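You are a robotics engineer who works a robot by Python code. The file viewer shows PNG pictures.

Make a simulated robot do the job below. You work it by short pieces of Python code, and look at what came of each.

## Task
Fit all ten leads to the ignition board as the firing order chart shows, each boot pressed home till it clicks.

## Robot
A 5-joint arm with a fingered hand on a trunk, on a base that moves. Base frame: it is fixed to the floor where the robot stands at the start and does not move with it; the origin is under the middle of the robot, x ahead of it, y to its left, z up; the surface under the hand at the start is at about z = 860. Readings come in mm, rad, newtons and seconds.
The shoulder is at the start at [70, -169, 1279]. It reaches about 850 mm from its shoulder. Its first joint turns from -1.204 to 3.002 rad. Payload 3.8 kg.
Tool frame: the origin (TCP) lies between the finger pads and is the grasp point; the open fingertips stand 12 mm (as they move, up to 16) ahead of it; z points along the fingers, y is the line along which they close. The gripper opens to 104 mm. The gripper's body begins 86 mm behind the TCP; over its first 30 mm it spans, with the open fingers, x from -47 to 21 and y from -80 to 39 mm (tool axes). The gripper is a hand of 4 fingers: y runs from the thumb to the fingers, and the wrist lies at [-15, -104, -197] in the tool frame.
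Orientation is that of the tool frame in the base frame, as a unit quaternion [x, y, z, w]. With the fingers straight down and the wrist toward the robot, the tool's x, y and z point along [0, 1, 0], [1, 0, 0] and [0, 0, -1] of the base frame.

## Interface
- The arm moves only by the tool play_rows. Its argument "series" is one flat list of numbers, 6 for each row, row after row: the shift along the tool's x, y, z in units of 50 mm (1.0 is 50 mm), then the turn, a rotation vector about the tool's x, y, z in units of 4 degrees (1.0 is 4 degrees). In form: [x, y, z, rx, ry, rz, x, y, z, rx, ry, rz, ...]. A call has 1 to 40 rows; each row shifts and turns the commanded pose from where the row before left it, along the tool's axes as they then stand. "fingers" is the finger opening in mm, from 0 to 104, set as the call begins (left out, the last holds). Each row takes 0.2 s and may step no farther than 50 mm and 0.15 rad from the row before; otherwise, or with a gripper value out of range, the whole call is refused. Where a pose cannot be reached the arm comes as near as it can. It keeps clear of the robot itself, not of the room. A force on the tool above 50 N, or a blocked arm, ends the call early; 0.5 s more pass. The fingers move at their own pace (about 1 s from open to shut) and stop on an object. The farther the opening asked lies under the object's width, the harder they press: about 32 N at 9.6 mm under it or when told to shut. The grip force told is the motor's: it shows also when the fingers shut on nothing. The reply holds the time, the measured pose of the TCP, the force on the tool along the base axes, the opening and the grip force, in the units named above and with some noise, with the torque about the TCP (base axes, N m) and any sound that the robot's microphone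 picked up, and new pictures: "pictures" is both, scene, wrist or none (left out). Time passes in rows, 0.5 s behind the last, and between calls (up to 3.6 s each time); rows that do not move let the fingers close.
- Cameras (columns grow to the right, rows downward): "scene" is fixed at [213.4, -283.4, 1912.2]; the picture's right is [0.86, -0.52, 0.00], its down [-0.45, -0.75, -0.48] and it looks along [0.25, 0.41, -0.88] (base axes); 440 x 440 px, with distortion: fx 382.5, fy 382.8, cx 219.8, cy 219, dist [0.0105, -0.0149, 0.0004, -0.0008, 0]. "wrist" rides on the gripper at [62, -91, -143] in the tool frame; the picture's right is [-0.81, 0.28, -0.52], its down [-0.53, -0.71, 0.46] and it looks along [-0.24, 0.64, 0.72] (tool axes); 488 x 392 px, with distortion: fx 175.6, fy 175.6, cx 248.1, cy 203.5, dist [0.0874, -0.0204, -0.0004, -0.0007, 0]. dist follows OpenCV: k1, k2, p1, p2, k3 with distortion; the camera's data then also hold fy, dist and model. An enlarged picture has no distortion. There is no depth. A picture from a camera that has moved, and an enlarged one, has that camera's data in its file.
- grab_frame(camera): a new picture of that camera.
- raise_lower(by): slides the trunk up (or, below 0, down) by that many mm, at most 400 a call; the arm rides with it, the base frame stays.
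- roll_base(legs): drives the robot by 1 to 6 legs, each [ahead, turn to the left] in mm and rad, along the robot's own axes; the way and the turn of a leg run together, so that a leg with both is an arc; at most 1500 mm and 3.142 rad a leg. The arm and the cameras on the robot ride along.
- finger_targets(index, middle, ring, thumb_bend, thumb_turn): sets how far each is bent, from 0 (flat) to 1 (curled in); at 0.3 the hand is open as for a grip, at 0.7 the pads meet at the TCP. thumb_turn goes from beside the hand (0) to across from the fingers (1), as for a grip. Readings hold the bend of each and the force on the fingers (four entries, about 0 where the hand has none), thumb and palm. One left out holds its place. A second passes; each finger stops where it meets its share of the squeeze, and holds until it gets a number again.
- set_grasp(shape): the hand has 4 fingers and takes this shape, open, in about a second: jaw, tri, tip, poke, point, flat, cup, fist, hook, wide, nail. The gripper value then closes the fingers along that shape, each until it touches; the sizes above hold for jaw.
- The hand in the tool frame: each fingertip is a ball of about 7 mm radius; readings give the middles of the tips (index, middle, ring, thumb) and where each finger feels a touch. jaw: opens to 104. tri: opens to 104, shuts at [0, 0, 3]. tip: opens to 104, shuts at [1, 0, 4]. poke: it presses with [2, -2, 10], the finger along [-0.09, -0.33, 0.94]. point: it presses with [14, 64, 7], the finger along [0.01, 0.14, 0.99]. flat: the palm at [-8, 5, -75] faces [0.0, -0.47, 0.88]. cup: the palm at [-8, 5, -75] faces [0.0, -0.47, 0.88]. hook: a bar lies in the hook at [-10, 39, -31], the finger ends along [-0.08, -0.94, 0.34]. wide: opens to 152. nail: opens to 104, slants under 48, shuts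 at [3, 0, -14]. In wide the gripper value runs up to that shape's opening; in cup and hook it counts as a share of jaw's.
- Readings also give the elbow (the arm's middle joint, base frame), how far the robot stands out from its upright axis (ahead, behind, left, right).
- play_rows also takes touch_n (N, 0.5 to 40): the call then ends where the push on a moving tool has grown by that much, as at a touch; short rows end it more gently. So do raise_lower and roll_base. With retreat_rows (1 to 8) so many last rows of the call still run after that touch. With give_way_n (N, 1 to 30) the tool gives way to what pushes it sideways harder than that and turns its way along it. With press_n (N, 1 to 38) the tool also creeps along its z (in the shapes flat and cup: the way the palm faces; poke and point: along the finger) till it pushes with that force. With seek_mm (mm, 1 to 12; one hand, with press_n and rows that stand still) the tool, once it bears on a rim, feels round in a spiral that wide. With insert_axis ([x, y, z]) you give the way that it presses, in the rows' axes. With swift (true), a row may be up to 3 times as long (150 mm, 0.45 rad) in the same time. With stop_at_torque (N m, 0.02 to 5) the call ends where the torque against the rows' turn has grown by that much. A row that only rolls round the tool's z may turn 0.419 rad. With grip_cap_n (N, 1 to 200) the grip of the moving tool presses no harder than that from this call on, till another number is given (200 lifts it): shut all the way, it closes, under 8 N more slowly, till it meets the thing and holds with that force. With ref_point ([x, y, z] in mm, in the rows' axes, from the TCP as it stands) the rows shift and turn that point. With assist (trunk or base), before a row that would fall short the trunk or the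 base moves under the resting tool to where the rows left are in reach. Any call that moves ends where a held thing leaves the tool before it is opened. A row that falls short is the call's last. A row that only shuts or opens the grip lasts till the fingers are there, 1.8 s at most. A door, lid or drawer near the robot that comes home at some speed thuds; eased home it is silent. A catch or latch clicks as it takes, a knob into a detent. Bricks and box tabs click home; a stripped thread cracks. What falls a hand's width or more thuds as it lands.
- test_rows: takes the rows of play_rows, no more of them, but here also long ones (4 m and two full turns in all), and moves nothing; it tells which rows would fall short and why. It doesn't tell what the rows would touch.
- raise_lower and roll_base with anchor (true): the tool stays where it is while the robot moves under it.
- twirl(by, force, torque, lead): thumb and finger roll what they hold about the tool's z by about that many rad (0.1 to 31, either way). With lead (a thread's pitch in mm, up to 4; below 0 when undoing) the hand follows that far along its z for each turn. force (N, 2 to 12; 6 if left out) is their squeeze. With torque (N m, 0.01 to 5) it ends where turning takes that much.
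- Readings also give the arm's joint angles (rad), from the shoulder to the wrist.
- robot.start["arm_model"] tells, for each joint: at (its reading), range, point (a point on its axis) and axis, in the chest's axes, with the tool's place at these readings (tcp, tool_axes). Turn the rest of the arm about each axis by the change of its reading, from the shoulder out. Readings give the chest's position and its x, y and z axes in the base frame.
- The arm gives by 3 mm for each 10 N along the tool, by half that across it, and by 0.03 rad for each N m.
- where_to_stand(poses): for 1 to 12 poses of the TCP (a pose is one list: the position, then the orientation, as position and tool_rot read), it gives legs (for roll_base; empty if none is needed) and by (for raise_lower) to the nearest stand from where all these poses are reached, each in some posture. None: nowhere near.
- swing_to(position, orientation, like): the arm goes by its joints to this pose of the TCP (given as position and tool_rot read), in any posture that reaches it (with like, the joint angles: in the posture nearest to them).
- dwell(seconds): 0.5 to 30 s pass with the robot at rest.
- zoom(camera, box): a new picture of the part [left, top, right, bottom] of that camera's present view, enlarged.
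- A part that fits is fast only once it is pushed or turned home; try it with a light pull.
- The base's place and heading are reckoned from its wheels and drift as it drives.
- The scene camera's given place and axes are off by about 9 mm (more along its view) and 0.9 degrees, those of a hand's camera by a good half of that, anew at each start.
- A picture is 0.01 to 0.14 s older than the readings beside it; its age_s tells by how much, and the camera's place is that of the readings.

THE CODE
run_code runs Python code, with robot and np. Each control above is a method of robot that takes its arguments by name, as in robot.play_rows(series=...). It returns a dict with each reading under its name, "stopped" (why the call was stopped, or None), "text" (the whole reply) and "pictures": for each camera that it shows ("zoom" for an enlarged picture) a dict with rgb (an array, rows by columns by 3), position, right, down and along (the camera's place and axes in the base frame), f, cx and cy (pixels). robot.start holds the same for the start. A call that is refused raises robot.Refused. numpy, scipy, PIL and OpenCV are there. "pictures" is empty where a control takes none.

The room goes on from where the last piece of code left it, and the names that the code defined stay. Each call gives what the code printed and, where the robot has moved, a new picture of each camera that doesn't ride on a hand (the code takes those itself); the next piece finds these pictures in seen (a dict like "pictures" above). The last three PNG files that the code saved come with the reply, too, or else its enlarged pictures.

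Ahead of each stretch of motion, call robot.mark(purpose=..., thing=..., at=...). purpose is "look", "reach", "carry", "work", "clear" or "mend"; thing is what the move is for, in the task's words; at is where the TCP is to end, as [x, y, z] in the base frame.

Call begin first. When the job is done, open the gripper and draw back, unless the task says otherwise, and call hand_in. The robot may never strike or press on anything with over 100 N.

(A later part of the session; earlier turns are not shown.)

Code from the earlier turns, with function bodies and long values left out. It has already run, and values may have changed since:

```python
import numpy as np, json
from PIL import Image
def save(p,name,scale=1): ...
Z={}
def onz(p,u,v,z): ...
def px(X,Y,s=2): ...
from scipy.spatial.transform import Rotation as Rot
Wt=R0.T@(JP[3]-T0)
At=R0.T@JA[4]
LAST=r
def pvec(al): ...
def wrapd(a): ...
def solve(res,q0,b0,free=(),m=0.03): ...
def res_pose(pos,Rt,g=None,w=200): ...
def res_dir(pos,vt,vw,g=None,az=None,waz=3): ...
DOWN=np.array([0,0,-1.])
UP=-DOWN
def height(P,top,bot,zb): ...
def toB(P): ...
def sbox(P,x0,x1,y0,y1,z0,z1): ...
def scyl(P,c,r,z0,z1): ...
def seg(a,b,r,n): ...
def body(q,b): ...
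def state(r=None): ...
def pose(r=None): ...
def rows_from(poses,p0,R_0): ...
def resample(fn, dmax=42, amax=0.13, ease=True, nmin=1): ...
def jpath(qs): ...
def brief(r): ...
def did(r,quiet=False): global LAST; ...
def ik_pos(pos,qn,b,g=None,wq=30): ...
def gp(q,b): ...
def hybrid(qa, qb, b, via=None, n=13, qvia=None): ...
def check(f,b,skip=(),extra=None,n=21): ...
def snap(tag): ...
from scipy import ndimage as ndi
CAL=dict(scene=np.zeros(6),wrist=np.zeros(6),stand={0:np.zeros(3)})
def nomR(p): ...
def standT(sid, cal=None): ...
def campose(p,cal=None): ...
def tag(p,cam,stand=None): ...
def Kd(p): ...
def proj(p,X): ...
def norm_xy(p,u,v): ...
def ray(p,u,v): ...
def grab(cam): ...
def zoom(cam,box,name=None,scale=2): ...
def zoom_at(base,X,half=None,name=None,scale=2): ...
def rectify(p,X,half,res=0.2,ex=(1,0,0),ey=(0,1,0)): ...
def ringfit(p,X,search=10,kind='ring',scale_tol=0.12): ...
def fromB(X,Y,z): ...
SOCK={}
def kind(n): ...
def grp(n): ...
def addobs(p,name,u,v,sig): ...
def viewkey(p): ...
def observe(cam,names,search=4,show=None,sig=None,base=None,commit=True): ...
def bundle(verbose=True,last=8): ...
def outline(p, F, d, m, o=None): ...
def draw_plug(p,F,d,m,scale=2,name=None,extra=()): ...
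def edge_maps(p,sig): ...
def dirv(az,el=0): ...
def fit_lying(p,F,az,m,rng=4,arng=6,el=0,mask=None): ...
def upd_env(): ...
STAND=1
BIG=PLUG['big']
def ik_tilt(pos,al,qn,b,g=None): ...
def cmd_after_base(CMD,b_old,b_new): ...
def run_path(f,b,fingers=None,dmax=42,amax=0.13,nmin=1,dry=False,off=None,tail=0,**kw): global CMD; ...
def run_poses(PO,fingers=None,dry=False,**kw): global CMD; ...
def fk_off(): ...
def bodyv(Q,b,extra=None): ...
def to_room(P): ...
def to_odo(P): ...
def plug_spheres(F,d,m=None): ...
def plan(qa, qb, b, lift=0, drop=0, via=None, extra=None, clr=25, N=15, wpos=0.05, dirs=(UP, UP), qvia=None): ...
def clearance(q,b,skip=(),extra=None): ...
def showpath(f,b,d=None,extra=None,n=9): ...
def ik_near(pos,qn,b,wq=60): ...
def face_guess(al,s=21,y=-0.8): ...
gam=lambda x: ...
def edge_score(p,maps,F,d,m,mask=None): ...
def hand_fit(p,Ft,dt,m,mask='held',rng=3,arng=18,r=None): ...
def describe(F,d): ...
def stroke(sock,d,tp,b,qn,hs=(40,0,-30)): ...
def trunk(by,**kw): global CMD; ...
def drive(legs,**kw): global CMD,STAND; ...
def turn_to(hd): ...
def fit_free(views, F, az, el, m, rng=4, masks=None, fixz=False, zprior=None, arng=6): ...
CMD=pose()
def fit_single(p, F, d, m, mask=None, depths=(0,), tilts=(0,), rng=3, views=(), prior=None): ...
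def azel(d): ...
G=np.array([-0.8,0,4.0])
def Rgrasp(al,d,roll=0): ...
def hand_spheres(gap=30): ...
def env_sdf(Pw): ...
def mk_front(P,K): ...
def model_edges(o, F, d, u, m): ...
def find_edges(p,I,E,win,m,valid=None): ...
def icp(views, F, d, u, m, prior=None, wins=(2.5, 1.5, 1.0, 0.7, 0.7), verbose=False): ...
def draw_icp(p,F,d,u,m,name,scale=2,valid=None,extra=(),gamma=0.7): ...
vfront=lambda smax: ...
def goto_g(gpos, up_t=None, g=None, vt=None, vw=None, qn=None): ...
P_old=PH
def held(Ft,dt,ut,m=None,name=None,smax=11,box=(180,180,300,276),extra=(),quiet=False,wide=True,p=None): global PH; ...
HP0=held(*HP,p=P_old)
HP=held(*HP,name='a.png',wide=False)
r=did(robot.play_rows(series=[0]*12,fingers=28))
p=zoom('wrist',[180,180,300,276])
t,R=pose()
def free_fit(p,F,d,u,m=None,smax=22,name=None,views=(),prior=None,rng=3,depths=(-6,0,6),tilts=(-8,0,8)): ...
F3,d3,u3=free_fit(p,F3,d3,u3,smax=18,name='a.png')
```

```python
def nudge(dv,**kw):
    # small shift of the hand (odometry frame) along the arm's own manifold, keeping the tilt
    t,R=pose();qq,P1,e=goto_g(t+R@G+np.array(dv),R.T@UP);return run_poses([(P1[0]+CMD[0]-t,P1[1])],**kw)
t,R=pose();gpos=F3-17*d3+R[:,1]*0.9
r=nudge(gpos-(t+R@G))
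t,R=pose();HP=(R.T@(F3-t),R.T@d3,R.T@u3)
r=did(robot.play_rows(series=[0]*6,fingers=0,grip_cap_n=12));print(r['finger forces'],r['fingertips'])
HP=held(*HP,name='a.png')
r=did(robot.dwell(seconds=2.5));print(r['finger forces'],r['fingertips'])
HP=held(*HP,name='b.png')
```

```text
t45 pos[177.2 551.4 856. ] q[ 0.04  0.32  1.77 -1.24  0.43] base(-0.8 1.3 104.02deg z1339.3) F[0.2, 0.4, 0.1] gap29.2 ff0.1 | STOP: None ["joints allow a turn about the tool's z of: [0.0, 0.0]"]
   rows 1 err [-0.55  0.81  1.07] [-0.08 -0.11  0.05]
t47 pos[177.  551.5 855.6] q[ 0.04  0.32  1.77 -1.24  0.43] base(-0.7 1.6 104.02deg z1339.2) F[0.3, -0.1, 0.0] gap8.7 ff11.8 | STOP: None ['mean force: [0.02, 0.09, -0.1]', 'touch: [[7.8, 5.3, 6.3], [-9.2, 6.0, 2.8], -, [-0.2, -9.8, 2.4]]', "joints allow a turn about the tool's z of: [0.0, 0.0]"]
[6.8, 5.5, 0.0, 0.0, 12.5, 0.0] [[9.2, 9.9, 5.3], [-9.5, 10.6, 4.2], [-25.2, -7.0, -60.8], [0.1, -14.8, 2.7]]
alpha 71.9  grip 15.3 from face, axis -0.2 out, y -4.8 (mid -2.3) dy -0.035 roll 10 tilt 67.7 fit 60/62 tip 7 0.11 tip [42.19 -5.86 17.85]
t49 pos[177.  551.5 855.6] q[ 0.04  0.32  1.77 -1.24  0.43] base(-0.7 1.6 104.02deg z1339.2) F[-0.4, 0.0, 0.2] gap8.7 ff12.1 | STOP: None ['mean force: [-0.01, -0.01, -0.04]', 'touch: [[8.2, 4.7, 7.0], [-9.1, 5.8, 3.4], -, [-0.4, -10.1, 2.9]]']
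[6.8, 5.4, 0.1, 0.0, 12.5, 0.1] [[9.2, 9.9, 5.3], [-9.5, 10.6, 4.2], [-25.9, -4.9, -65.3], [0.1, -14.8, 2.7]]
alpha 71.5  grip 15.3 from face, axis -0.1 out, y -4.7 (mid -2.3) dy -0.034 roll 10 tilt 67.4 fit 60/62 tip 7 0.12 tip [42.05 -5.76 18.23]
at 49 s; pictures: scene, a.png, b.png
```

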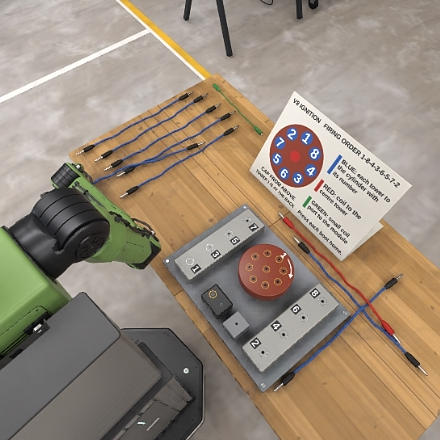

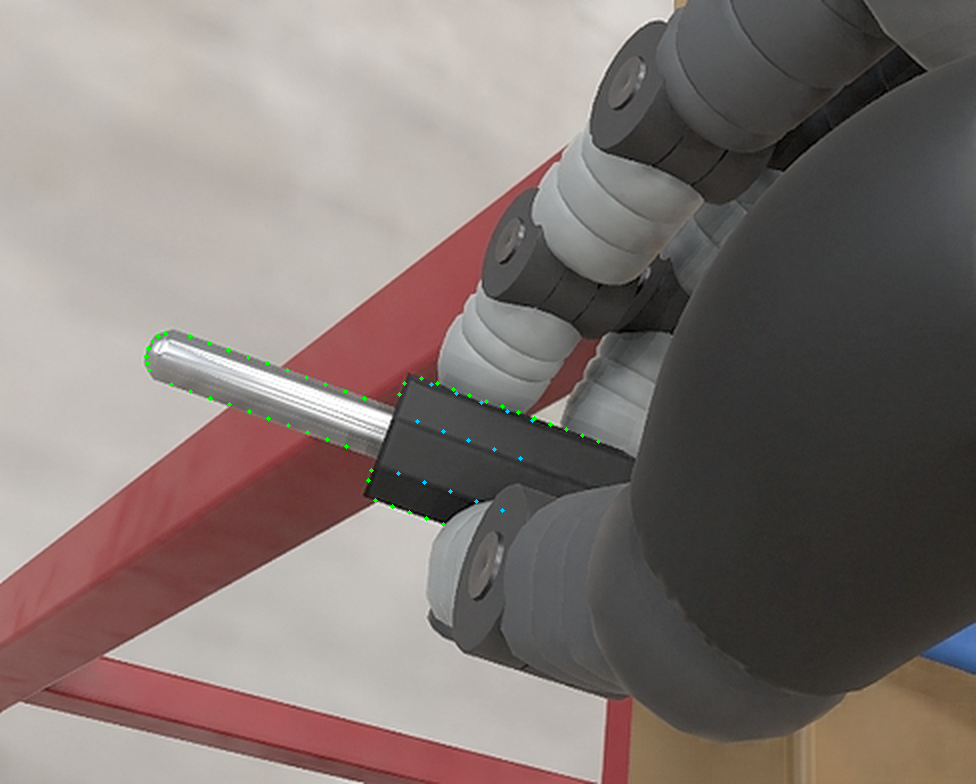

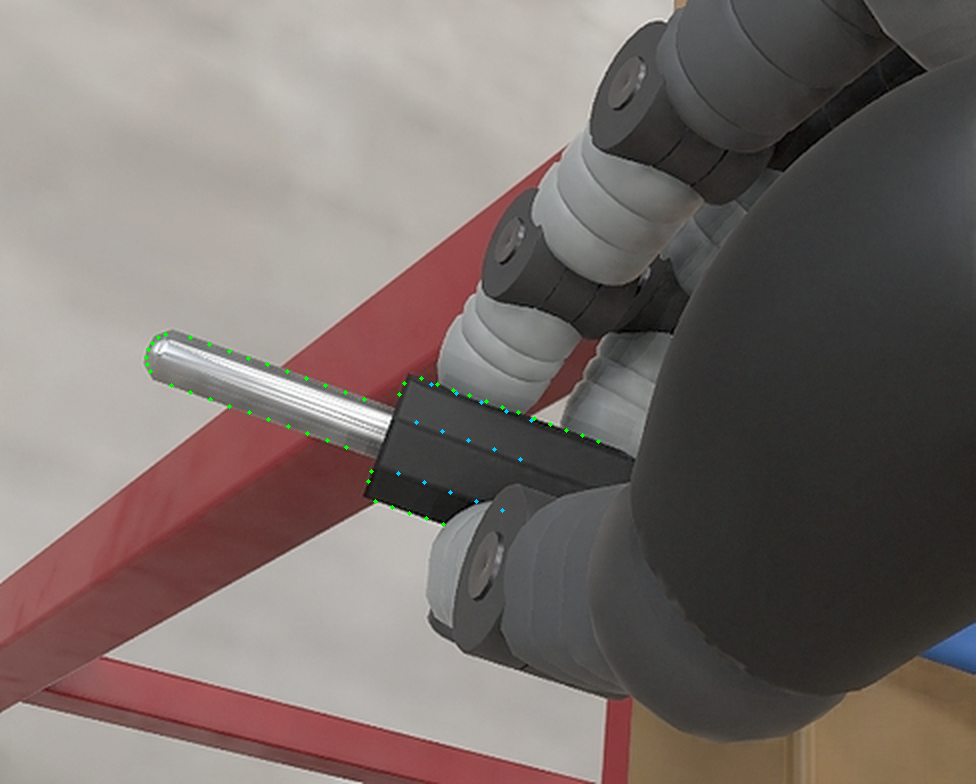

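```python
q,b=state();F1,d1,_=HP;EX=plug_spheres(F1,d1);bi=np.array([b[0],b[1],np.radians(26),b[3]])
qc,_,e=solve(res_dir(to_odo(SOCK['t1'])+[0,0,85],pvec(55),DOWN),[-0.18,0.27,2.31,-0.9,-1.02],bi);print(qc,e,gp(qc,b))
f=plan(q,qc,b,lift=30,extra=EX,wpos=0.1);showpath(f,b,d1,EX,6)
print(min(clearance(qc,[b[0],b[1],h,b[3]],(),EX) for h in np.linspace(b[2],bi[2],25)))
robot.mark(purpose='carry',thing='first blue lead to tower 1',at=(SOCK['t1']+[0,0,20]).round(0).tolist())
r=run_path(f,b,dmax=25,amax=0.11);print(r['finger forces'],r['fingertips'])
HP=held(*HP,name='a.png')
w=grab('wrist');save(w,'b.png',1.5)
```

```text
[-0.08  0.23  2.33 -1.17 -0.91] 1.3309358938362364e-06 [ 128.52  542.11 1031.86]
0.00 [177. 551. 852.] [-0.92  0.08 -0.38] [ 0.04  0.32  1.77 -1.24  0.43] (8.5, 'finger', 'table')
0.20 [175. 550. 878.] [-0.87 -0.07 -0.49] [ 0.02  0.32  1.87 -1.25  0.23] (23.9, 'tip', 'table')
0.40 [168. 550. 912.] [-0.77 -0.21 -0.61] [-0.    0.32  1.98 -1.25 -0.01] (55.1, 'upper', 'bankL')
0.60 [154. 549. 951.] [-0.6  -0.3  -0.74] [-0.03  0.3   2.11 -1.23 -0.29] (53.9, 'elbow', 'bankL')
0.80 [141. 546. 991.] [-0.38 -0.32 -0.87] [-0.06  0.27  2.23 -1.2  -0.6 ] (53.1, 'elbow', 'bankL')
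1.00 [ 129.  542. 1032.] [-0.13 -0.25 -0.96] [-0.08  0.23  2.33 -1.17 -0.91] (55.1, 'elbow', 'bankL')
(41.6, 'plug', 'cap')
t52 pos[ 124.7  539.1 1033.9] q[-0.07  0.22  2.33 -1.19 -0.92] base(-0.8 1.6 104.02deg z1339.2) F[0.7, 0.6, 0.0] gap8.3 ff12.2 | STOP: None ['touch: [[8.8, 3.6, 5.3], [-8.9, 5.9, 4.4], -, [1.2, -11.8, 3.8]]', "joints allow a turn about the tool's z of: [0.0, 0.0]"]
   rows 14 err [-1.7   0.07  0.4 ] [-0.06  0.18 -0.43]
[8.1, 5.2, 0.0, 0.1, 13.0, 0.0] [[10.3, 9.2, 4.1], [-9.5, 10.6, 4.2], [-25.2, -4.1, -65.4], [0.5, -16.1, 3.5]]
alpha 83.0  grip 16.9 from face, axis 0.9 out, y -5.1 (mid -3.1) dy -0.087 roll 12 tilt 28.6 fit 57/62 tip 7 0.08 tip [45.14 -7.74 10.54]
at 54 s; pictures: scene, a.png, b.png
```

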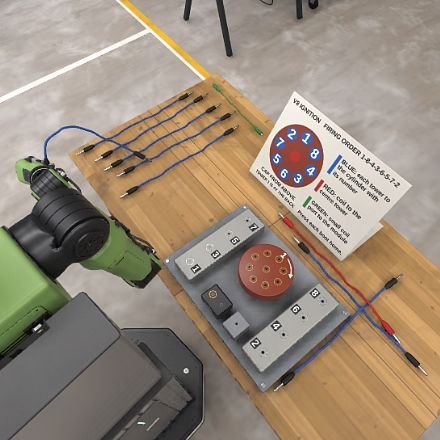

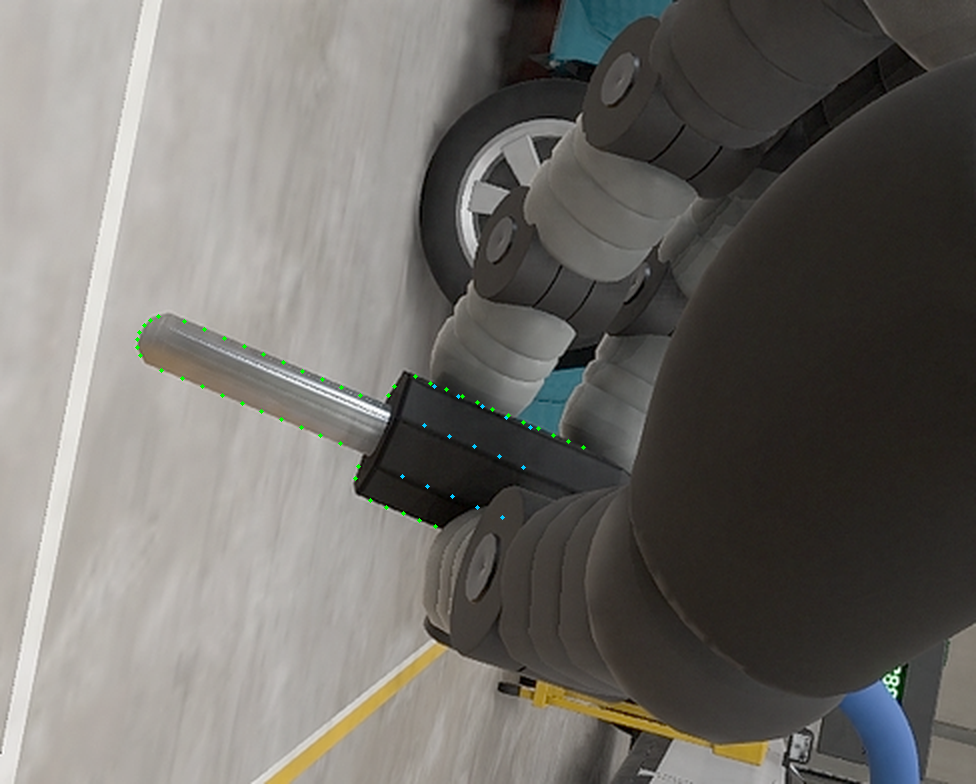

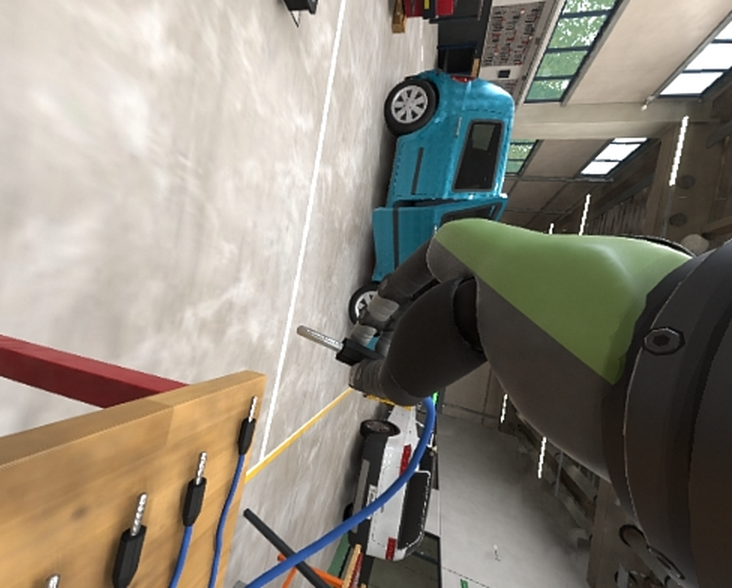

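```python
r=turn_to(26);print(r['finger forces'],r['fingertips'])
HP=held(*HP,name='a.png')
w=grab('wrist');save(w,'b.png',2)
zoom('scene',[130,130,330,330],'c.png',2)
```

```text
t62 pos[ 529.5  156.1 1033.3] q[-0.08  0.24  2.34 -1.17 -0.91] base(0.1 1.5 43.71deg z1338.8) F[-0.2, 0.9, 0.3] gap0.0 ff9.3 | STOP: stopped in leg 1: the held thing left the tool; the commanded pose is now the measured one ['stopped in leg 1: the held thing left the tool; the commanded pose is now the measured one']
[0.0, 0.0, 0.1, 0.0, 0.0, 0.1] [[7.5, 2.1, 3.8], [-8.7, 1.7, 3.0], [-25.2, -6.0, -62.9], [-0.3, -5.7, 2.4]]
alpha 100.3  grip 26.4 from face, axis -2.3 out, y -15.2 (mid -1.9) dy -0.251 roll 15 tilt 46.9 fit 23/52 tip 5 0.13 tip [ 50.36 -22.69  -7.74]
at 63 s; pictures: scene, a.png, b.png, c.png
```

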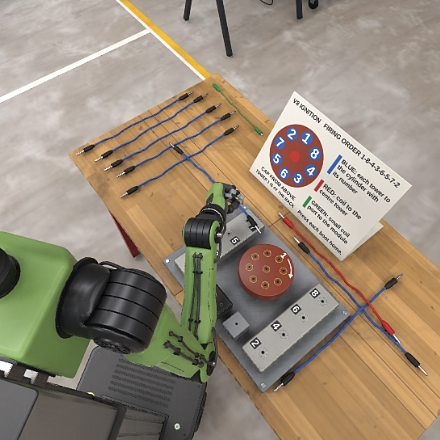

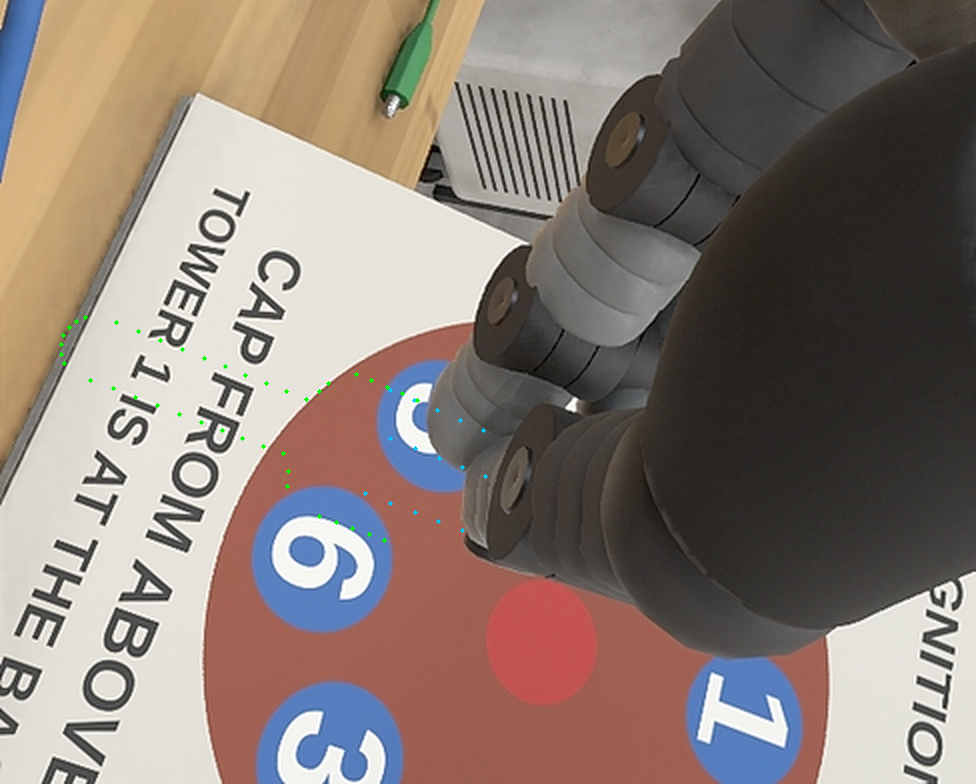

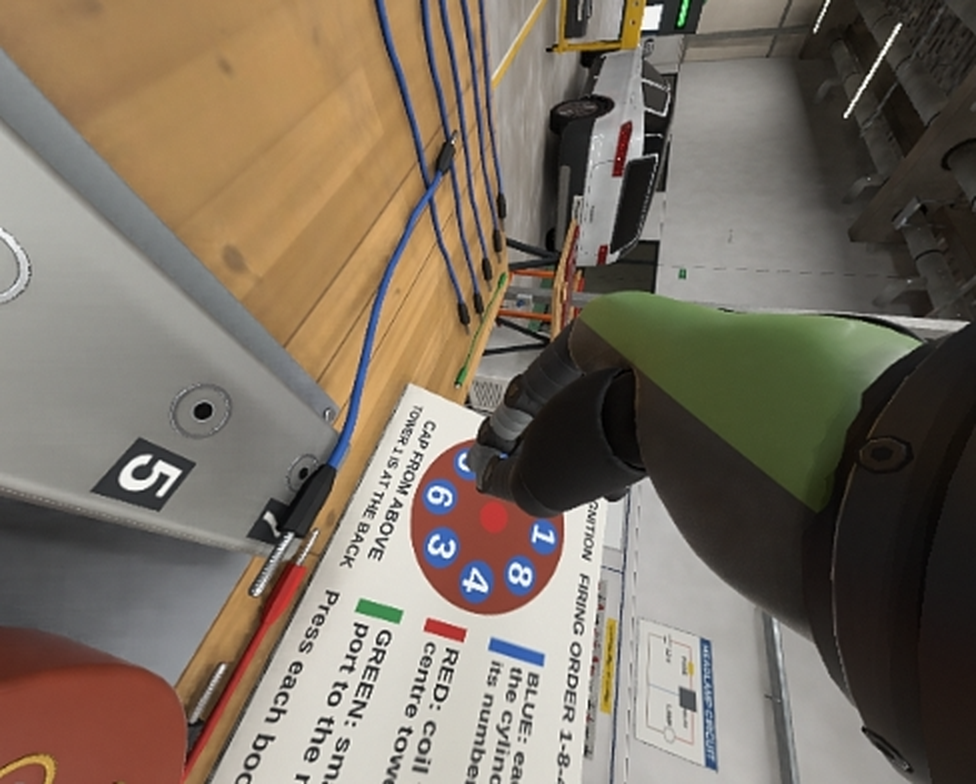

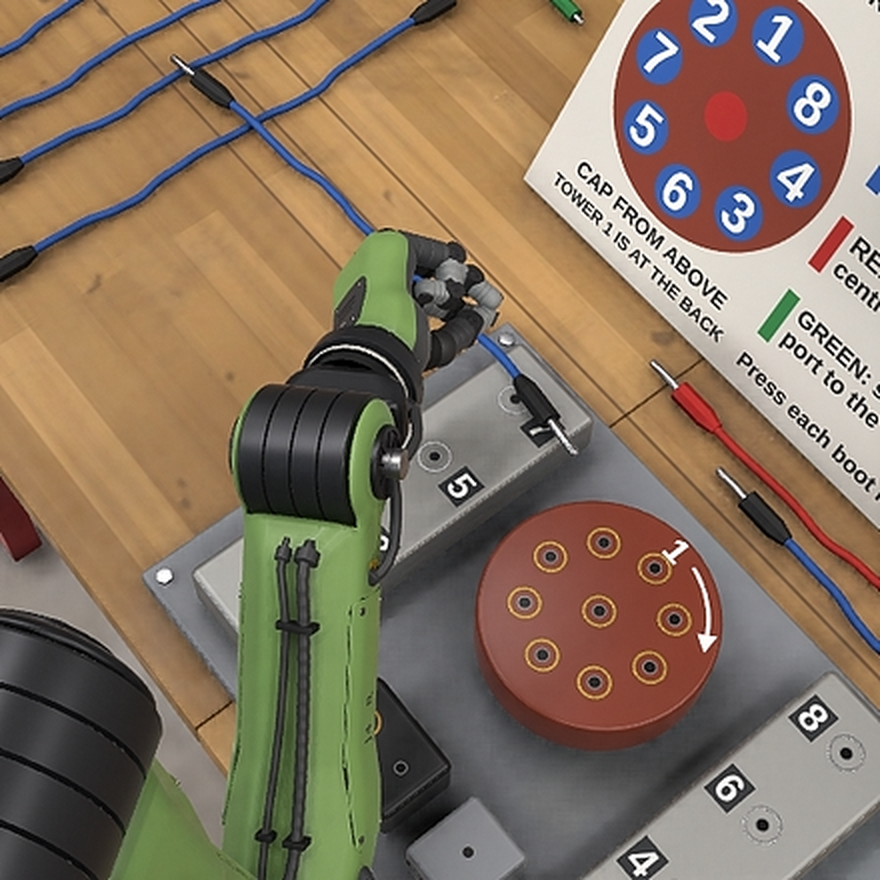

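```python
w=grab('wrist')
o=observe('wrist',['c5','c3','t2'],9,None,commit=False,base=w)
for n,v in o.items(): print(n,v[0]-SOCK[n],round(v[2],2))
F=onz(w,*px(294,532),929.4);tip=onz(w,*px(255,595),929.4);d=(tip-F)/np.linalg.norm(tip-F);print(F,azel(d))
p=zoom_at(w,F,45);Fb,db,ub=free_fit(p,F,d,UP,smax=40,name='a.png',tilts=(-16,-8,0,8,16))
S1=grab('scene');p=zoom('scene',[165,135,195,165],'b.png',2)
p=zoom('scene',[235,208,270,243],'c.png',2)
```

```text
c5 [ 4.51 -1.22  0.  ] 5.11
[570.95 113.01 929.4 ] (np.float64(-86.81627832040154), np.float64(0.0))
plug [563.69 110.66 933.4 ] [-92.4   5.3] u [0.45 0.06 0.89] fit 79/79 tip 7 0.07
at 63 s; pictures: a.png, b.png, c.png
```

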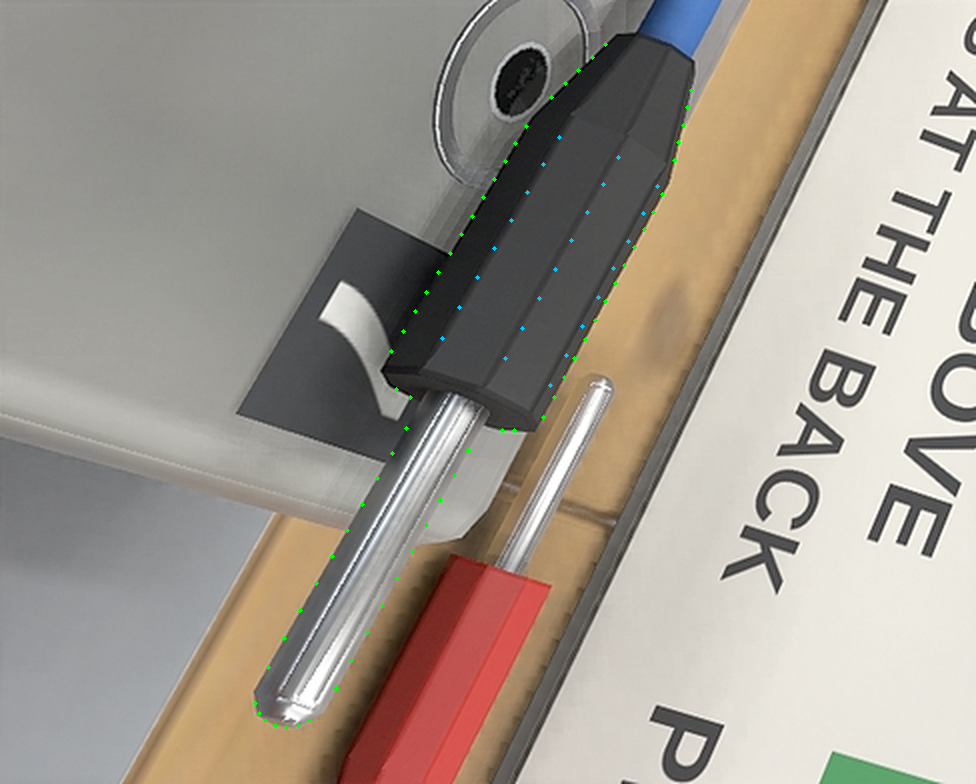

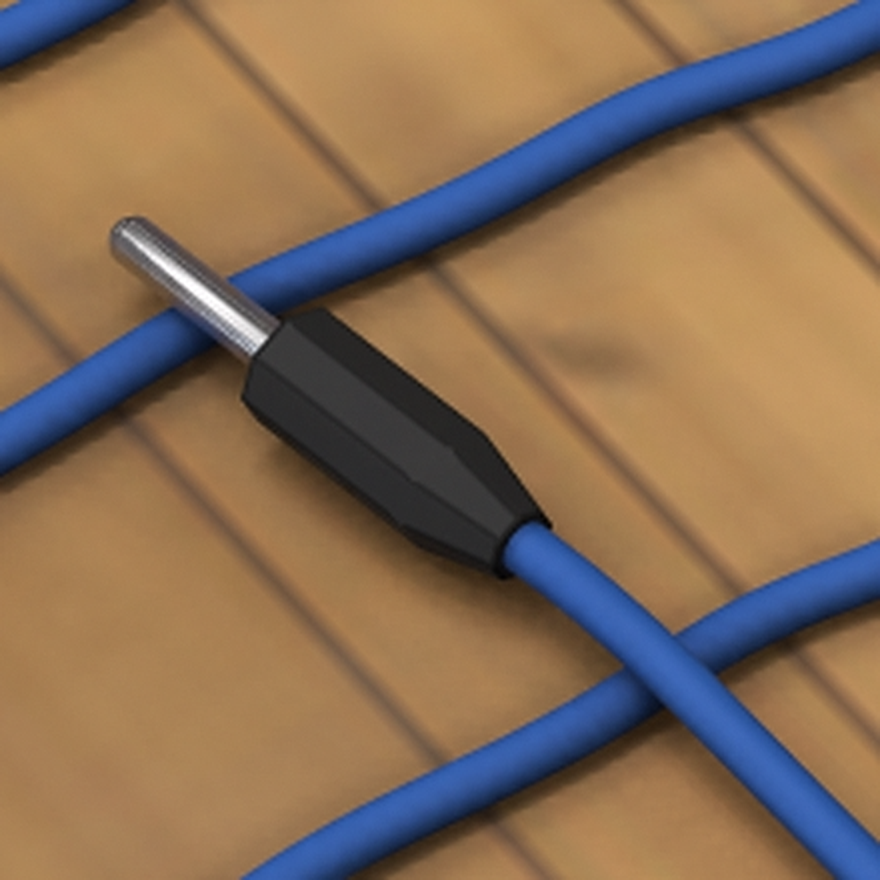

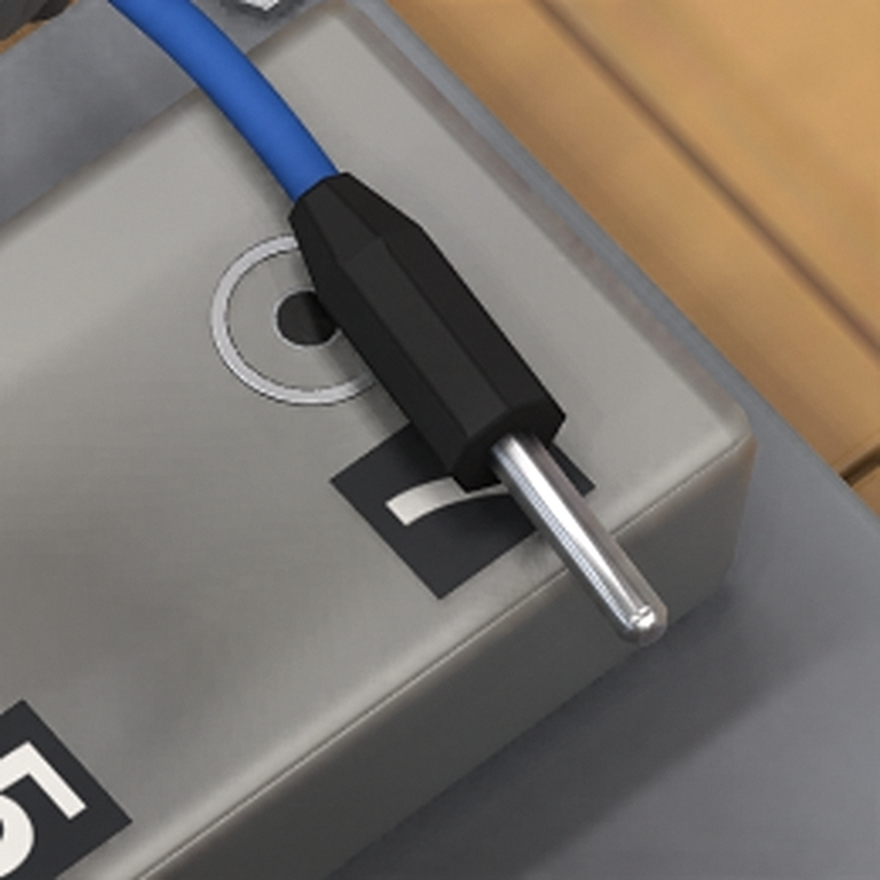

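```python
robot.mark(purpose='mend',thing='dropped blue lead on the left bank',at=[564,130,935])
S1=grab('scene');t,R=pose()
pa=zoom_at(S1,t+R@[0,0,-20],20)
r=did(robot.set_grasp(shape='nail'));print(r['fingertips'],r['bend']);CMD=pose()
r=did(robot.play_rows(series=[0]*6,fingers=28,grip_cap_n=12));print(r['fingertips'],r['bend'])
pb=zoom_at(S1,t+R@[0,0,-20],20);wb=zoom('wrist',[200,190,300,270])
r=did(robot.play_rows(series=[0]*6,fingers=12));print(r['fingertips'],r['bend'])
pc=zoom_at(S1,t+R@[0,0,-20],20);wc=zoom('wrist',[200,190,300,270])
gam=lambda x,g=0.6:(255*(x/255.)**g).astype(np.uint8)
Image.fromarray(gam(np.hstack([pa['rgb'],pb['rgb'],pc['rgb']]))).save('a.png')
Image.fromarray(gam(np.hstack([wb['rgb'],wc['rgb']]))).resize((1464,588),Image.LANCZOS).save('b.png')
```

```text
t64 pos[ 529.5  155.7 1033.3] q[-0.08  0.24  2.34 -1.17 -0.91] base(-0.0 0.9 43.72deg z1338.3) F[-0.4, -0.3, -0.2] gap94.6 ff0.0 | STOP: None 
[[1.4, 50.2, 4.1], [-9.9, -5.0, -45.9], [-24.7, -8.0, -56.3], [-0.3, -52.3, 2.5]] [0.35, 0.92, 0.96, 0.34, 0.98]
t66 pos[ 529.5  155.7 1033.3] q[-0.08  0.24  2.34 -1.17 -0.91] base(-0.0 0.9 43.72deg z1338.3) F[0.2, 0.2, -0.6] gap28.2 ff0.1 | STOP: None ['mean force: [0.01, 0.09, -0.13]', "joints allow a turn about the tool's z of: [0.0, 0.0]"]
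[[1.9, 21.3, -14.0], [-9.5, -4.7, -48.0], [-24.5, -7.1, -55.4], [1.2, -22.3, -15.6]] [0.71, 0.93, 0.95, 0.5, 1.0]
t68 pos[ 529.5  155.7 1033.3] q[-0.08  0.24  2.34 -1.17 -0.91] base(-0.0 0.9 43.72deg z1338.3) F[-0.3, 0.1, -1.5] gap11.5 ff0.1 | STOP: None ['mean force: [-0.1, -0.14, -0.04]', "joints allow a turn about the tool's z of: [0.0, 0.0]"]
[[3.7, 11.7, -13.6], [-9.5, -4.7, -48.0], [-24.5, -7.1, -55.4], [3.1, -13.8, -14.9]] [0.74, 0.93, 0.95, 0.5, 1.0]
at 68 s; pictures: scene, a.png, b.png
```

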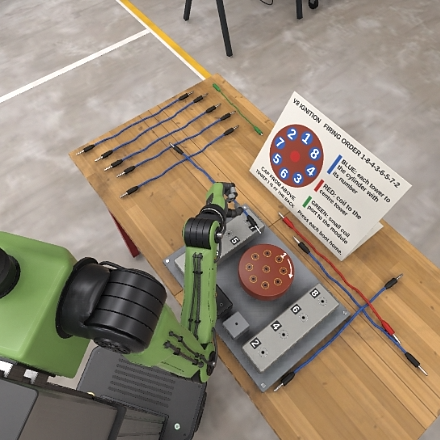

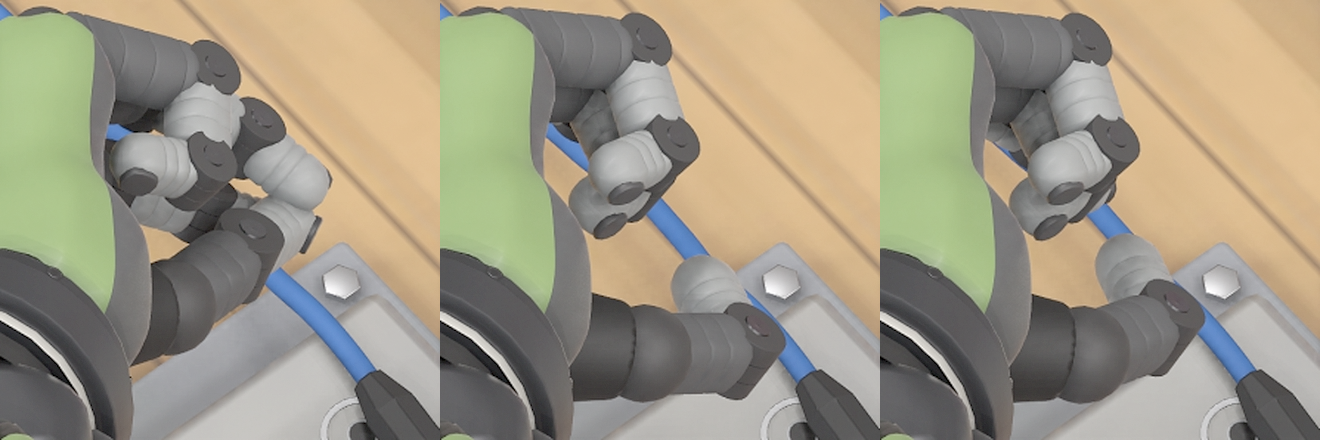

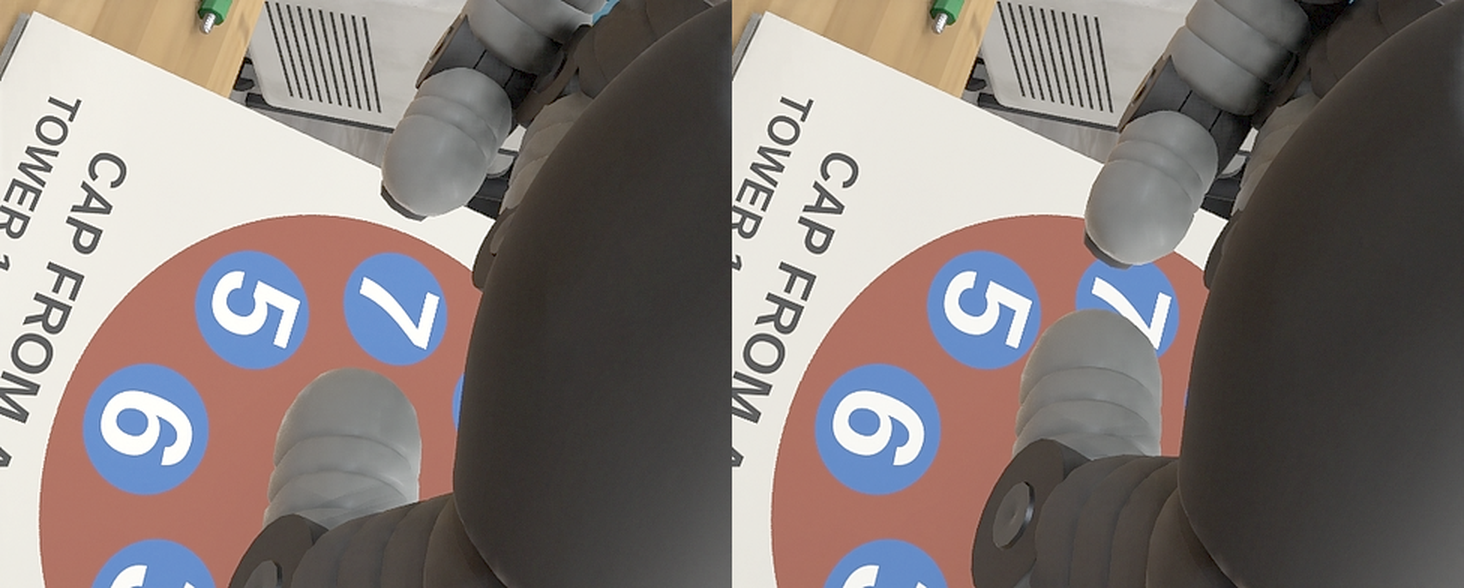

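```python
def hand_spheres(gap=28):
    h=gap/2+7;s=[];nm=[]
    def add(n,l): s.extend(l);nm.extend([n]*len(l))
    add('tip',seg((2.5,h,-14),(5,h+15,-14.5),7.5,2)+seg((2,-h,-15),(3,-h-20,-19),8,2))
    add('finger',seg((7,h+21,-24),(9,h+24,-36),8,2)+seg((10,h+17,-48),(12,27,-63),9.5,2))
    add('thumb',seg((3,-h-21,-30),(4,-30-h*.6,-50),10,3)+seg((4,-40,-62),(5,-35,-85),15,2))
    add('curl',seg((-11,23,-31),(-10,-3,-35),8.5,3)+seg((-31,23,-38),(-26,-3,-42),8.5,3)+seg((-11,23,-40),(-12,27,-61),9,2)+seg((-32,23,-46),(-35,25,-63),9,2)+[np.r_[-25,-7,-55,7]])
    for x in(5,-12,-29): add('palm',seg((x,20,-68),(x,-50,-118),18,4))
    add('cuff',seg(Wt,Wt+At*85,36,3))
    add('cam',[np.r_[62,-91,-143,19],np.r_[35,-85,-145,12]])
    return np.array(s),nm
HS,HN=hand_spheres();HSA=np.array(HS)
G=np.array([3.0,-0.8,-14.3])
def Rnail(d,case=1):
    x=np.array(d,float)*case;x/=np.linalg.norm(x);y=np.cross(DOWN,x);y/=np.linalg.norm(y);return np.c_[x,y,np.cross(x,y)]
def describe(F,d):
    e1=np.cross([0,1,0],d);return 'alpha %.1f  grip %.1f from face, axis %.1f out, y %.1f'%(np.degrees(np.arctan2(d[0],d[2])),(F-G)@d,-(F-G)@e1*np.sign(d[0]),(F-d*((F-G)@d))[1])
q,b=state()
def options(gpos,Rg,zs,b=None,hds=(20,60,100,140),starts=([-0.8,1.2,1.8,0,1.6],[0,0.3,1.8,-1.0,0.4],[-0.2,0.9,1.7,-1.5,1.2],[0.3,0.8,1.2,-1.5,-0.5]),skip=('tip',)):
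    b=state()[1] if b is None else b;out=[]
    for z in zs:
        got=[]
        for hd in hds:
            for q00 in starts:
                qg,bg,e=solve(res_pose(gpos,Rg),q00,[b[0],b[1],np.radians(hd),z],[2])
                if e<3 and all(np.abs(qg-g).max()>.15 for g in got):
                    got.append(qg);out.append((qg,bg));print(len(out)-1,'z',round(z),'hd %.1f'%wrapd(np.degrees(bg[2])),qg,'e %.1f'%e,clearance(qg,bg,skip))
    return out
gA=Fb-19*db+[0,0,3.5]
O1=options(gA,Rnail(db*[1,1,0],-1),[1338,1400])
print('next, from the table:');O2=options(np.array([330,320,871.]),Rnail(dirv(195)),[1338,1400,1460])
```

```text
0 z 1338 hd 53.9 [-0.03  0.57  1.99 -1.63  1.1 ] e 0.0 (18.9, 'thumb', 'bankL')
1 z 1400 hd 59.1 [-0.17  0.62  1.87 -1.43  1.27] e 0.0 (18.9, 'thumb', 'bankL')
next, from the table:
0 z 1338 hd 96.4 [-0.96  1.26  2.04 -0.37  1.14] e 0.0 (12.7, 'finger', 'table')
1 z 1400 hd 104.1 [-0.93  0.99  1.83 -0.25  0.98] e 0.0 (12.7, 'finger', 'table')
2 z 1460 hd 110.8 [-0.87  0.79  1.58 -0.1   0.87] e 0.0 (12.7, 'finger', 'table')
at 68 s; pictures: none, as the robot has not moved
```

```python
for pos,paz in(((300,270,871),-135),((310,300,871),-145),((290,235,871),-125)):
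    print(pos,paz,'lay (B):');o=options(np.array(pos,float),Rnail(dirv(paz),-1),[1338,1400],hds=(60,100),starts=([-0.2,0.9,1.7,-1.5,1.2],[-0.7,0.9,2.0,-1.5,2.2]))
    print(' pick (A):');o=options(np.array(pos,float),Rnail(dirv(paz)),[1280,1338,1400],hds=(80,110),starts=([-0.9,1.2,1.8,0,1.2],[-0.9,1.8,1.8,0.5,1.6]))
print('tail plug')
F=onz(Z['b.png'] if 0 else S1,175.0,146.5,870);tipB=onz(S1,169.6,142.5,870);print(F,tipB,azel((tipB-F)/np.linalg.norm(tipB-F)))
o=options(np.array([505,520,873.]),Rnail(dirv(100)),[1338,1400])
```

```text
(300, 270, 871) -135 lay (B):
 pick (A):
0 z 1280 hd 85.8 [-1.04  1.71  2.18 -0.13  0.99] e 0.0 (12.7, 'finger', 'table')
1 z 1338 hd 96.3 [-1.11  1.4   2.03 -0.07  0.82] e 0.0 (12.7, 'finger', 'table')
2 z 1400 hd 109.1 [-1.12  1.05  1.8   0.07  0.66] e 1.8 (12.8, 'finger', 'table')
(310, 300, 871) -145 lay (B):
 pick (A):
0 z 1280 hd 87.8 [-0.99  1.66  2.16 -0.22  1.12] e 0.0 (12.7, 'finger', 'table')
1 z 1338 hd 97.1 [-1.05  1.36  2.01 -0.15  0.95] e 0.0 (12.7, 'finger', 'table')
2 z 1400 hd 108.0 [-1.05  1.05  1.8  -0.02  0.8 ] e 0.0 (12.7, 'finger', 'table')
(290, 235, 871) -125 lay (B):
 pick (A):
0 z 1280 hd 83.4 [-1.09  1.78  2.2  -0.06  0.84] e 0.0 (12.7, 'finger', 'table')
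tail plug
[514.26 540.93 870.  ] [506.25 566.45 870.  ] (np.float64(107.43819250211746), np.float64(0.0))
0 z 1338 hd 95.6 [ 0.26  0.65  1.22 -1.39  1.35] e 0.0 (14.7, 'finger', 'table')
1 z 1400 hd 100.0 [ 0.22  0.66  1.01 -1.18  1.44] e 0.0 (14.7, 'finger', 'table')
at 68 s; pictures: none, as the robot has not moved
```

```python
p=zoom('scene',[160,130,196,166]);Fs,ds,us=free_fit(p,np.array([514.3,541,870.]),dirv(107),UP,smax=40,prior=lambda F,d,u:np.r_[(F[2]-871)/1.5],depths=(0,),tilts=(0,),rng=6)
CAL['stand'][STAND]=np.zeros(3)
gB=Fs-21*ds+[0,0,4]
o=options(gB,Rnail(ds*[1,1,0]),[1338],hds=(95,),starts=([0.26,0.65,1.22,-1.39,1.35],));qg,bg=o[0]
q,b=state();print(min(clearance(q,[b[0],b[1],h,b[3]]) for h in np.linspace(b[2],bg[2],12)))
robot.mark(purpose='reach',thing='first blue lead, far boot',at=gB.round(0).tolist())
r=turn_to(np.degrees(bg[2])+0.4)
q,b=state();qp,_,e=solve(res_dir(gB+[0,0,42],[0,0,1.],DOWN),qg,b)
f=plan(q,qp,b,drop=15);showpath(f,b,None,None,5)
r=run_path(f,b,fingers=30)
w=grab('wrist');p2=zoom_at(w,Fs,55);F2,d2,u2=free_fit(p2,Fs,ds,us,smax=25,name='a.png',rng=7.5,depths=(0,),tilts=(0,))
```

```text
plug [511.73 537.15 871.23] [105.5  -0.7] u [-0.34 -0.08  0.94] fit 71/91 tip 7 0.09
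0 z 1338 hd 92.8 [ 0.29  0.63  1.22 -1.32  1.22] e 0.0 (17.2, 'finger', 'table')
(42.1, 'elbow', 'coil')
t70 pos[ 230.8  501.7 1033.7] q[-0.08  0.24  2.34 -1.17 -0.91] base(0.3 1.1 92.73deg z1338.3) F[0.7, -0.1, 0.4] gap11.5 ff0.1 | STOP: None 
0.00 [ 221.  493. 1039.]  [-0.08  0.24  2.34 -1.17 -0.91] (45.3, 'elbow', 'bankL')
0.25 [ 300.  512. 1000.]  [ 0.03  0.44  2.12 -1.32 -0.23] (46.1, 'elbow', 'bankL')
0.50 [390. 521. 973.]  [ 0.13  0.59  1.86 -1.42  0.37] (70.7, 'elbow', 'bankL')
0.75 [475. 522. 951.]  [ 0.23  0.66  1.57 -1.48  0.89] (82.7, 'tip', 'table')
1.00 [517. 517. 917.]  [ 0.33  0.66  1.3  -1.5   1.29] (49.7, 'tip', 'table')
t75 pos[519.  513.8 902.9] q[ 0.33  0.65  1.3  -1.5   1.29] base(0.2 1.1 92.67deg z1338.3) F[-0.2, -0.5, 0.8] gap30.1 ff0.2 | STOP: None ["joints allow a turn about the tool's z of: [0.0, 0.0]"]
   rows 20 err [ 0.42 -0.27 -0.27] [0.16 0.01 0.1 ]
plug [525.11 529.99 867.06] [104.   -0.5] u [-0.27 -0.06  0.96] fit 60/75 tip 7 0.08
at 75 s; pictures: scene, a.png
```

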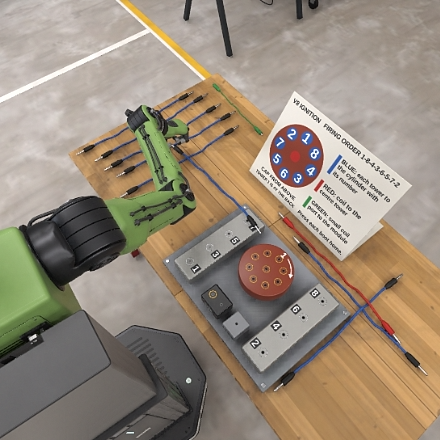

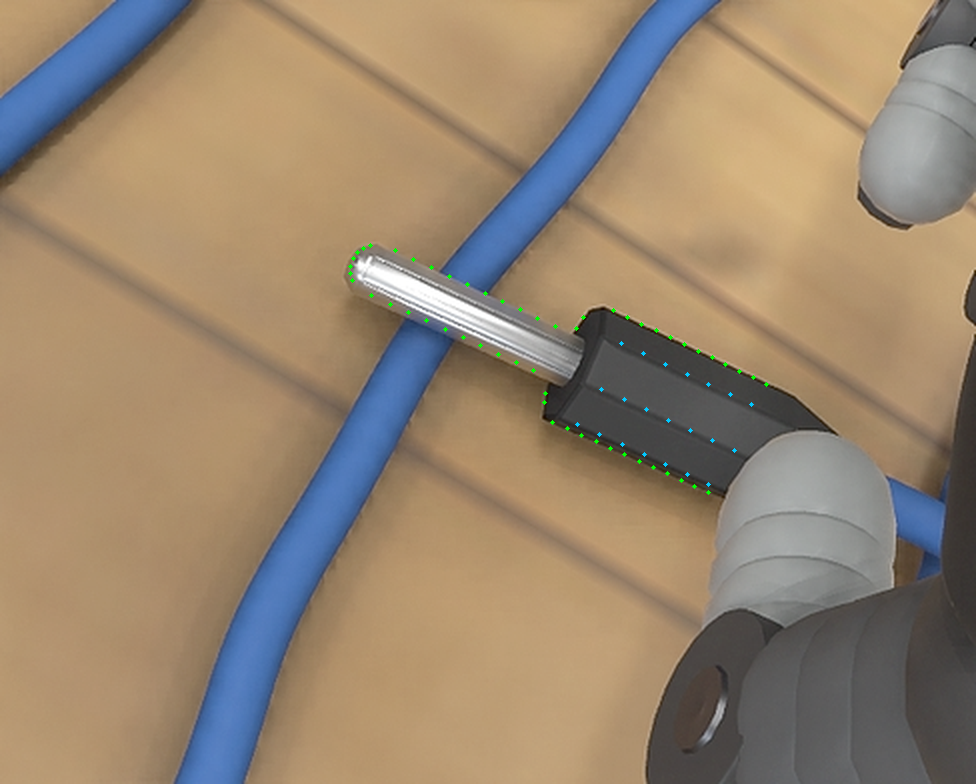

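```python
def approach(gpos,Rg,hs=(30,16,6,0),**kw):
    t,R=pose();dc=CMD[0]-t;PO=[];qq=None
    for h in hs:
        qq,P1,e=goto_g(gpos+[0,0,h],Rg.T@UP,qn=qq);PO.append((P1[0]+dc,P1[1]))
    print('rot error',np.degrees(Rot.from_matrix(Rg.T@PO[-1][1]).as_rotvec()),clearance(qq,state()[1]))
    return run_poses(PO,**kw)
Rg=Rnail(d2*[1,1,0]);gB=F2-21*d2+[0,0,5]
r=approach(gB,Rg)
p=zoom('wrist',[180,165,300,261]);t,R=pose()
F3,d3,u3=free_fit(p,F2,d2,u2,smax=16,name='a.png',depths=(-4,0,4),tilts=(0,));print(describe(R.T@(F3-t),R.T@d3),R.T@d3,R.T@u3,r['fingertips'])
```

```text
rot error [0.   0.   1.36] (5.1, 'tip', 'table')
t76 pos[531.  507.1 856.9] q[ 0.3   0.64  1.17 -1.32  1.25] base(0.4 1.1 92.67deg z1338.3) F[-0.2, 0.3, -0.9] gap30.1 ff0.0 | STOP: None ["joints allow a turn about the tool's z of: [0.0, 0.0]"]
   rows 4 err [-0.19 -0.02 -1.31] [ 0.2  -0.3  -0.06]
plug [524.6  531.45 867.54] [102.7  -1.8] u [-0.28 -0.03  0.96] fit 46/61 tip 7 0.11
alpha 88.5  grip 22.2 from face, axis 2.9 out, y -0.9 [1.   0.   0.03] [ 0.03 -0.28 -0.96] [[2.1, 22.1, -13.9], [-8.6, -2.7, -46.6], [-24.5, -7.1, -55.4], [1.3, -23.6, -15.4]]
at 76 s; pictures: scene, a.png
```

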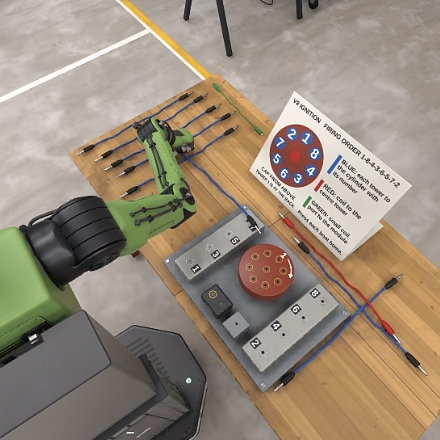

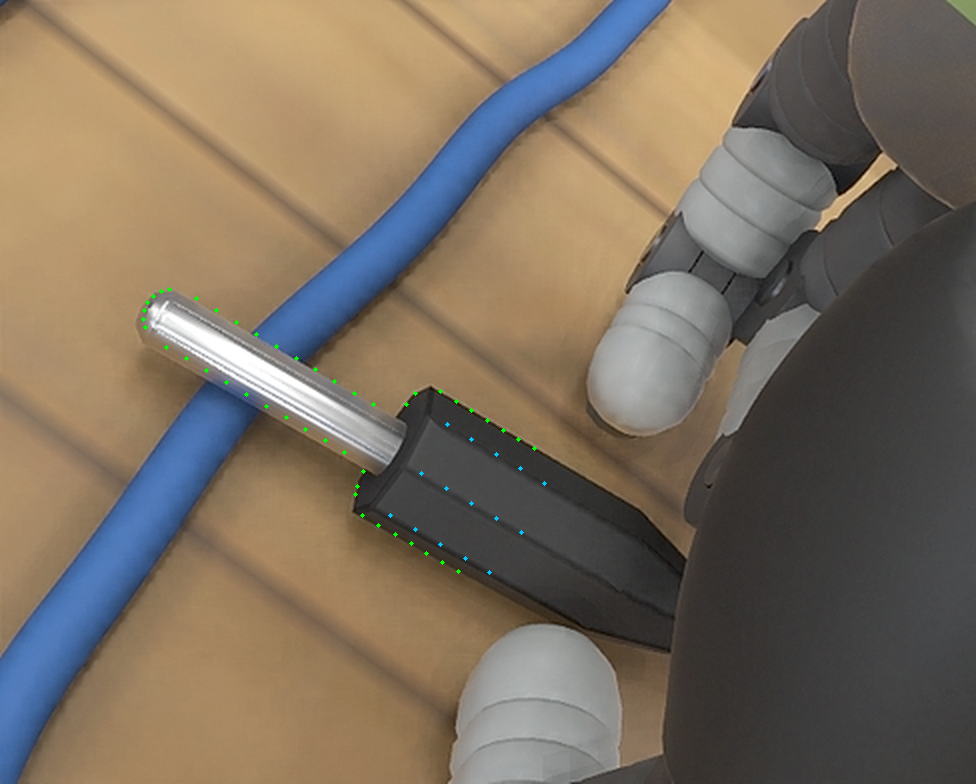

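```python
o=icp([(p,lambda P,K,S,p_:((S>-38)&(K!=3)&(K!=0))*1.)],F3,d3,u3,BIG);print(o[0],azel(o[1]),o[2],o[3]['n'],o[3]['of'],o[3]['rms']);print(describe(R.T@(o[0]-t),R.T@o[1]))
im=draw_icp(p,*o[:3],BIG,None,4,gamma=0.8)
Image.fromarray(im[500:1350,230:1400]).save('a.png')
tp=o[0]+o[1]*np.arange(26,34,0.25)[:,None];uv=proj(p,tp)
print(np.array([ndi.map_coordinates(p['rgb'][...,c].astype(float),[uv[:,1],uv[:,0]],order=1) for c in range(3)]).round(0).astype(int))
```

```text
[523.39 531.31 869.03] (np.float64(105.06048176155096), np.float64(-0.20524403622331397)) [-0.27 -0.07  0.96] 53 62 0.0681239260899942
alpha 90.1  grip 22.3 from face, axis 2.1 out, y -1.2
[[226 228 229 229 230 228 236 234 196 226 230 227 178 155  89 101 117 139 144 144 145 145 146 145 145 145 146 146 146 148 148 149]
 [227 229 229 229 230 228 238 234 196 227 231 227 176 151  81  85  91 107 110 109 109 109 111 110 110 109 109 110 109 111 112 113]
 [227 230 230 231 230 228 238 235 197 227 231 226 174 149  74  68  63  71  71  69  70  70  71  70  70  69  70  70  69  71  71  72]]
at 76 s; pictures: a.png
```

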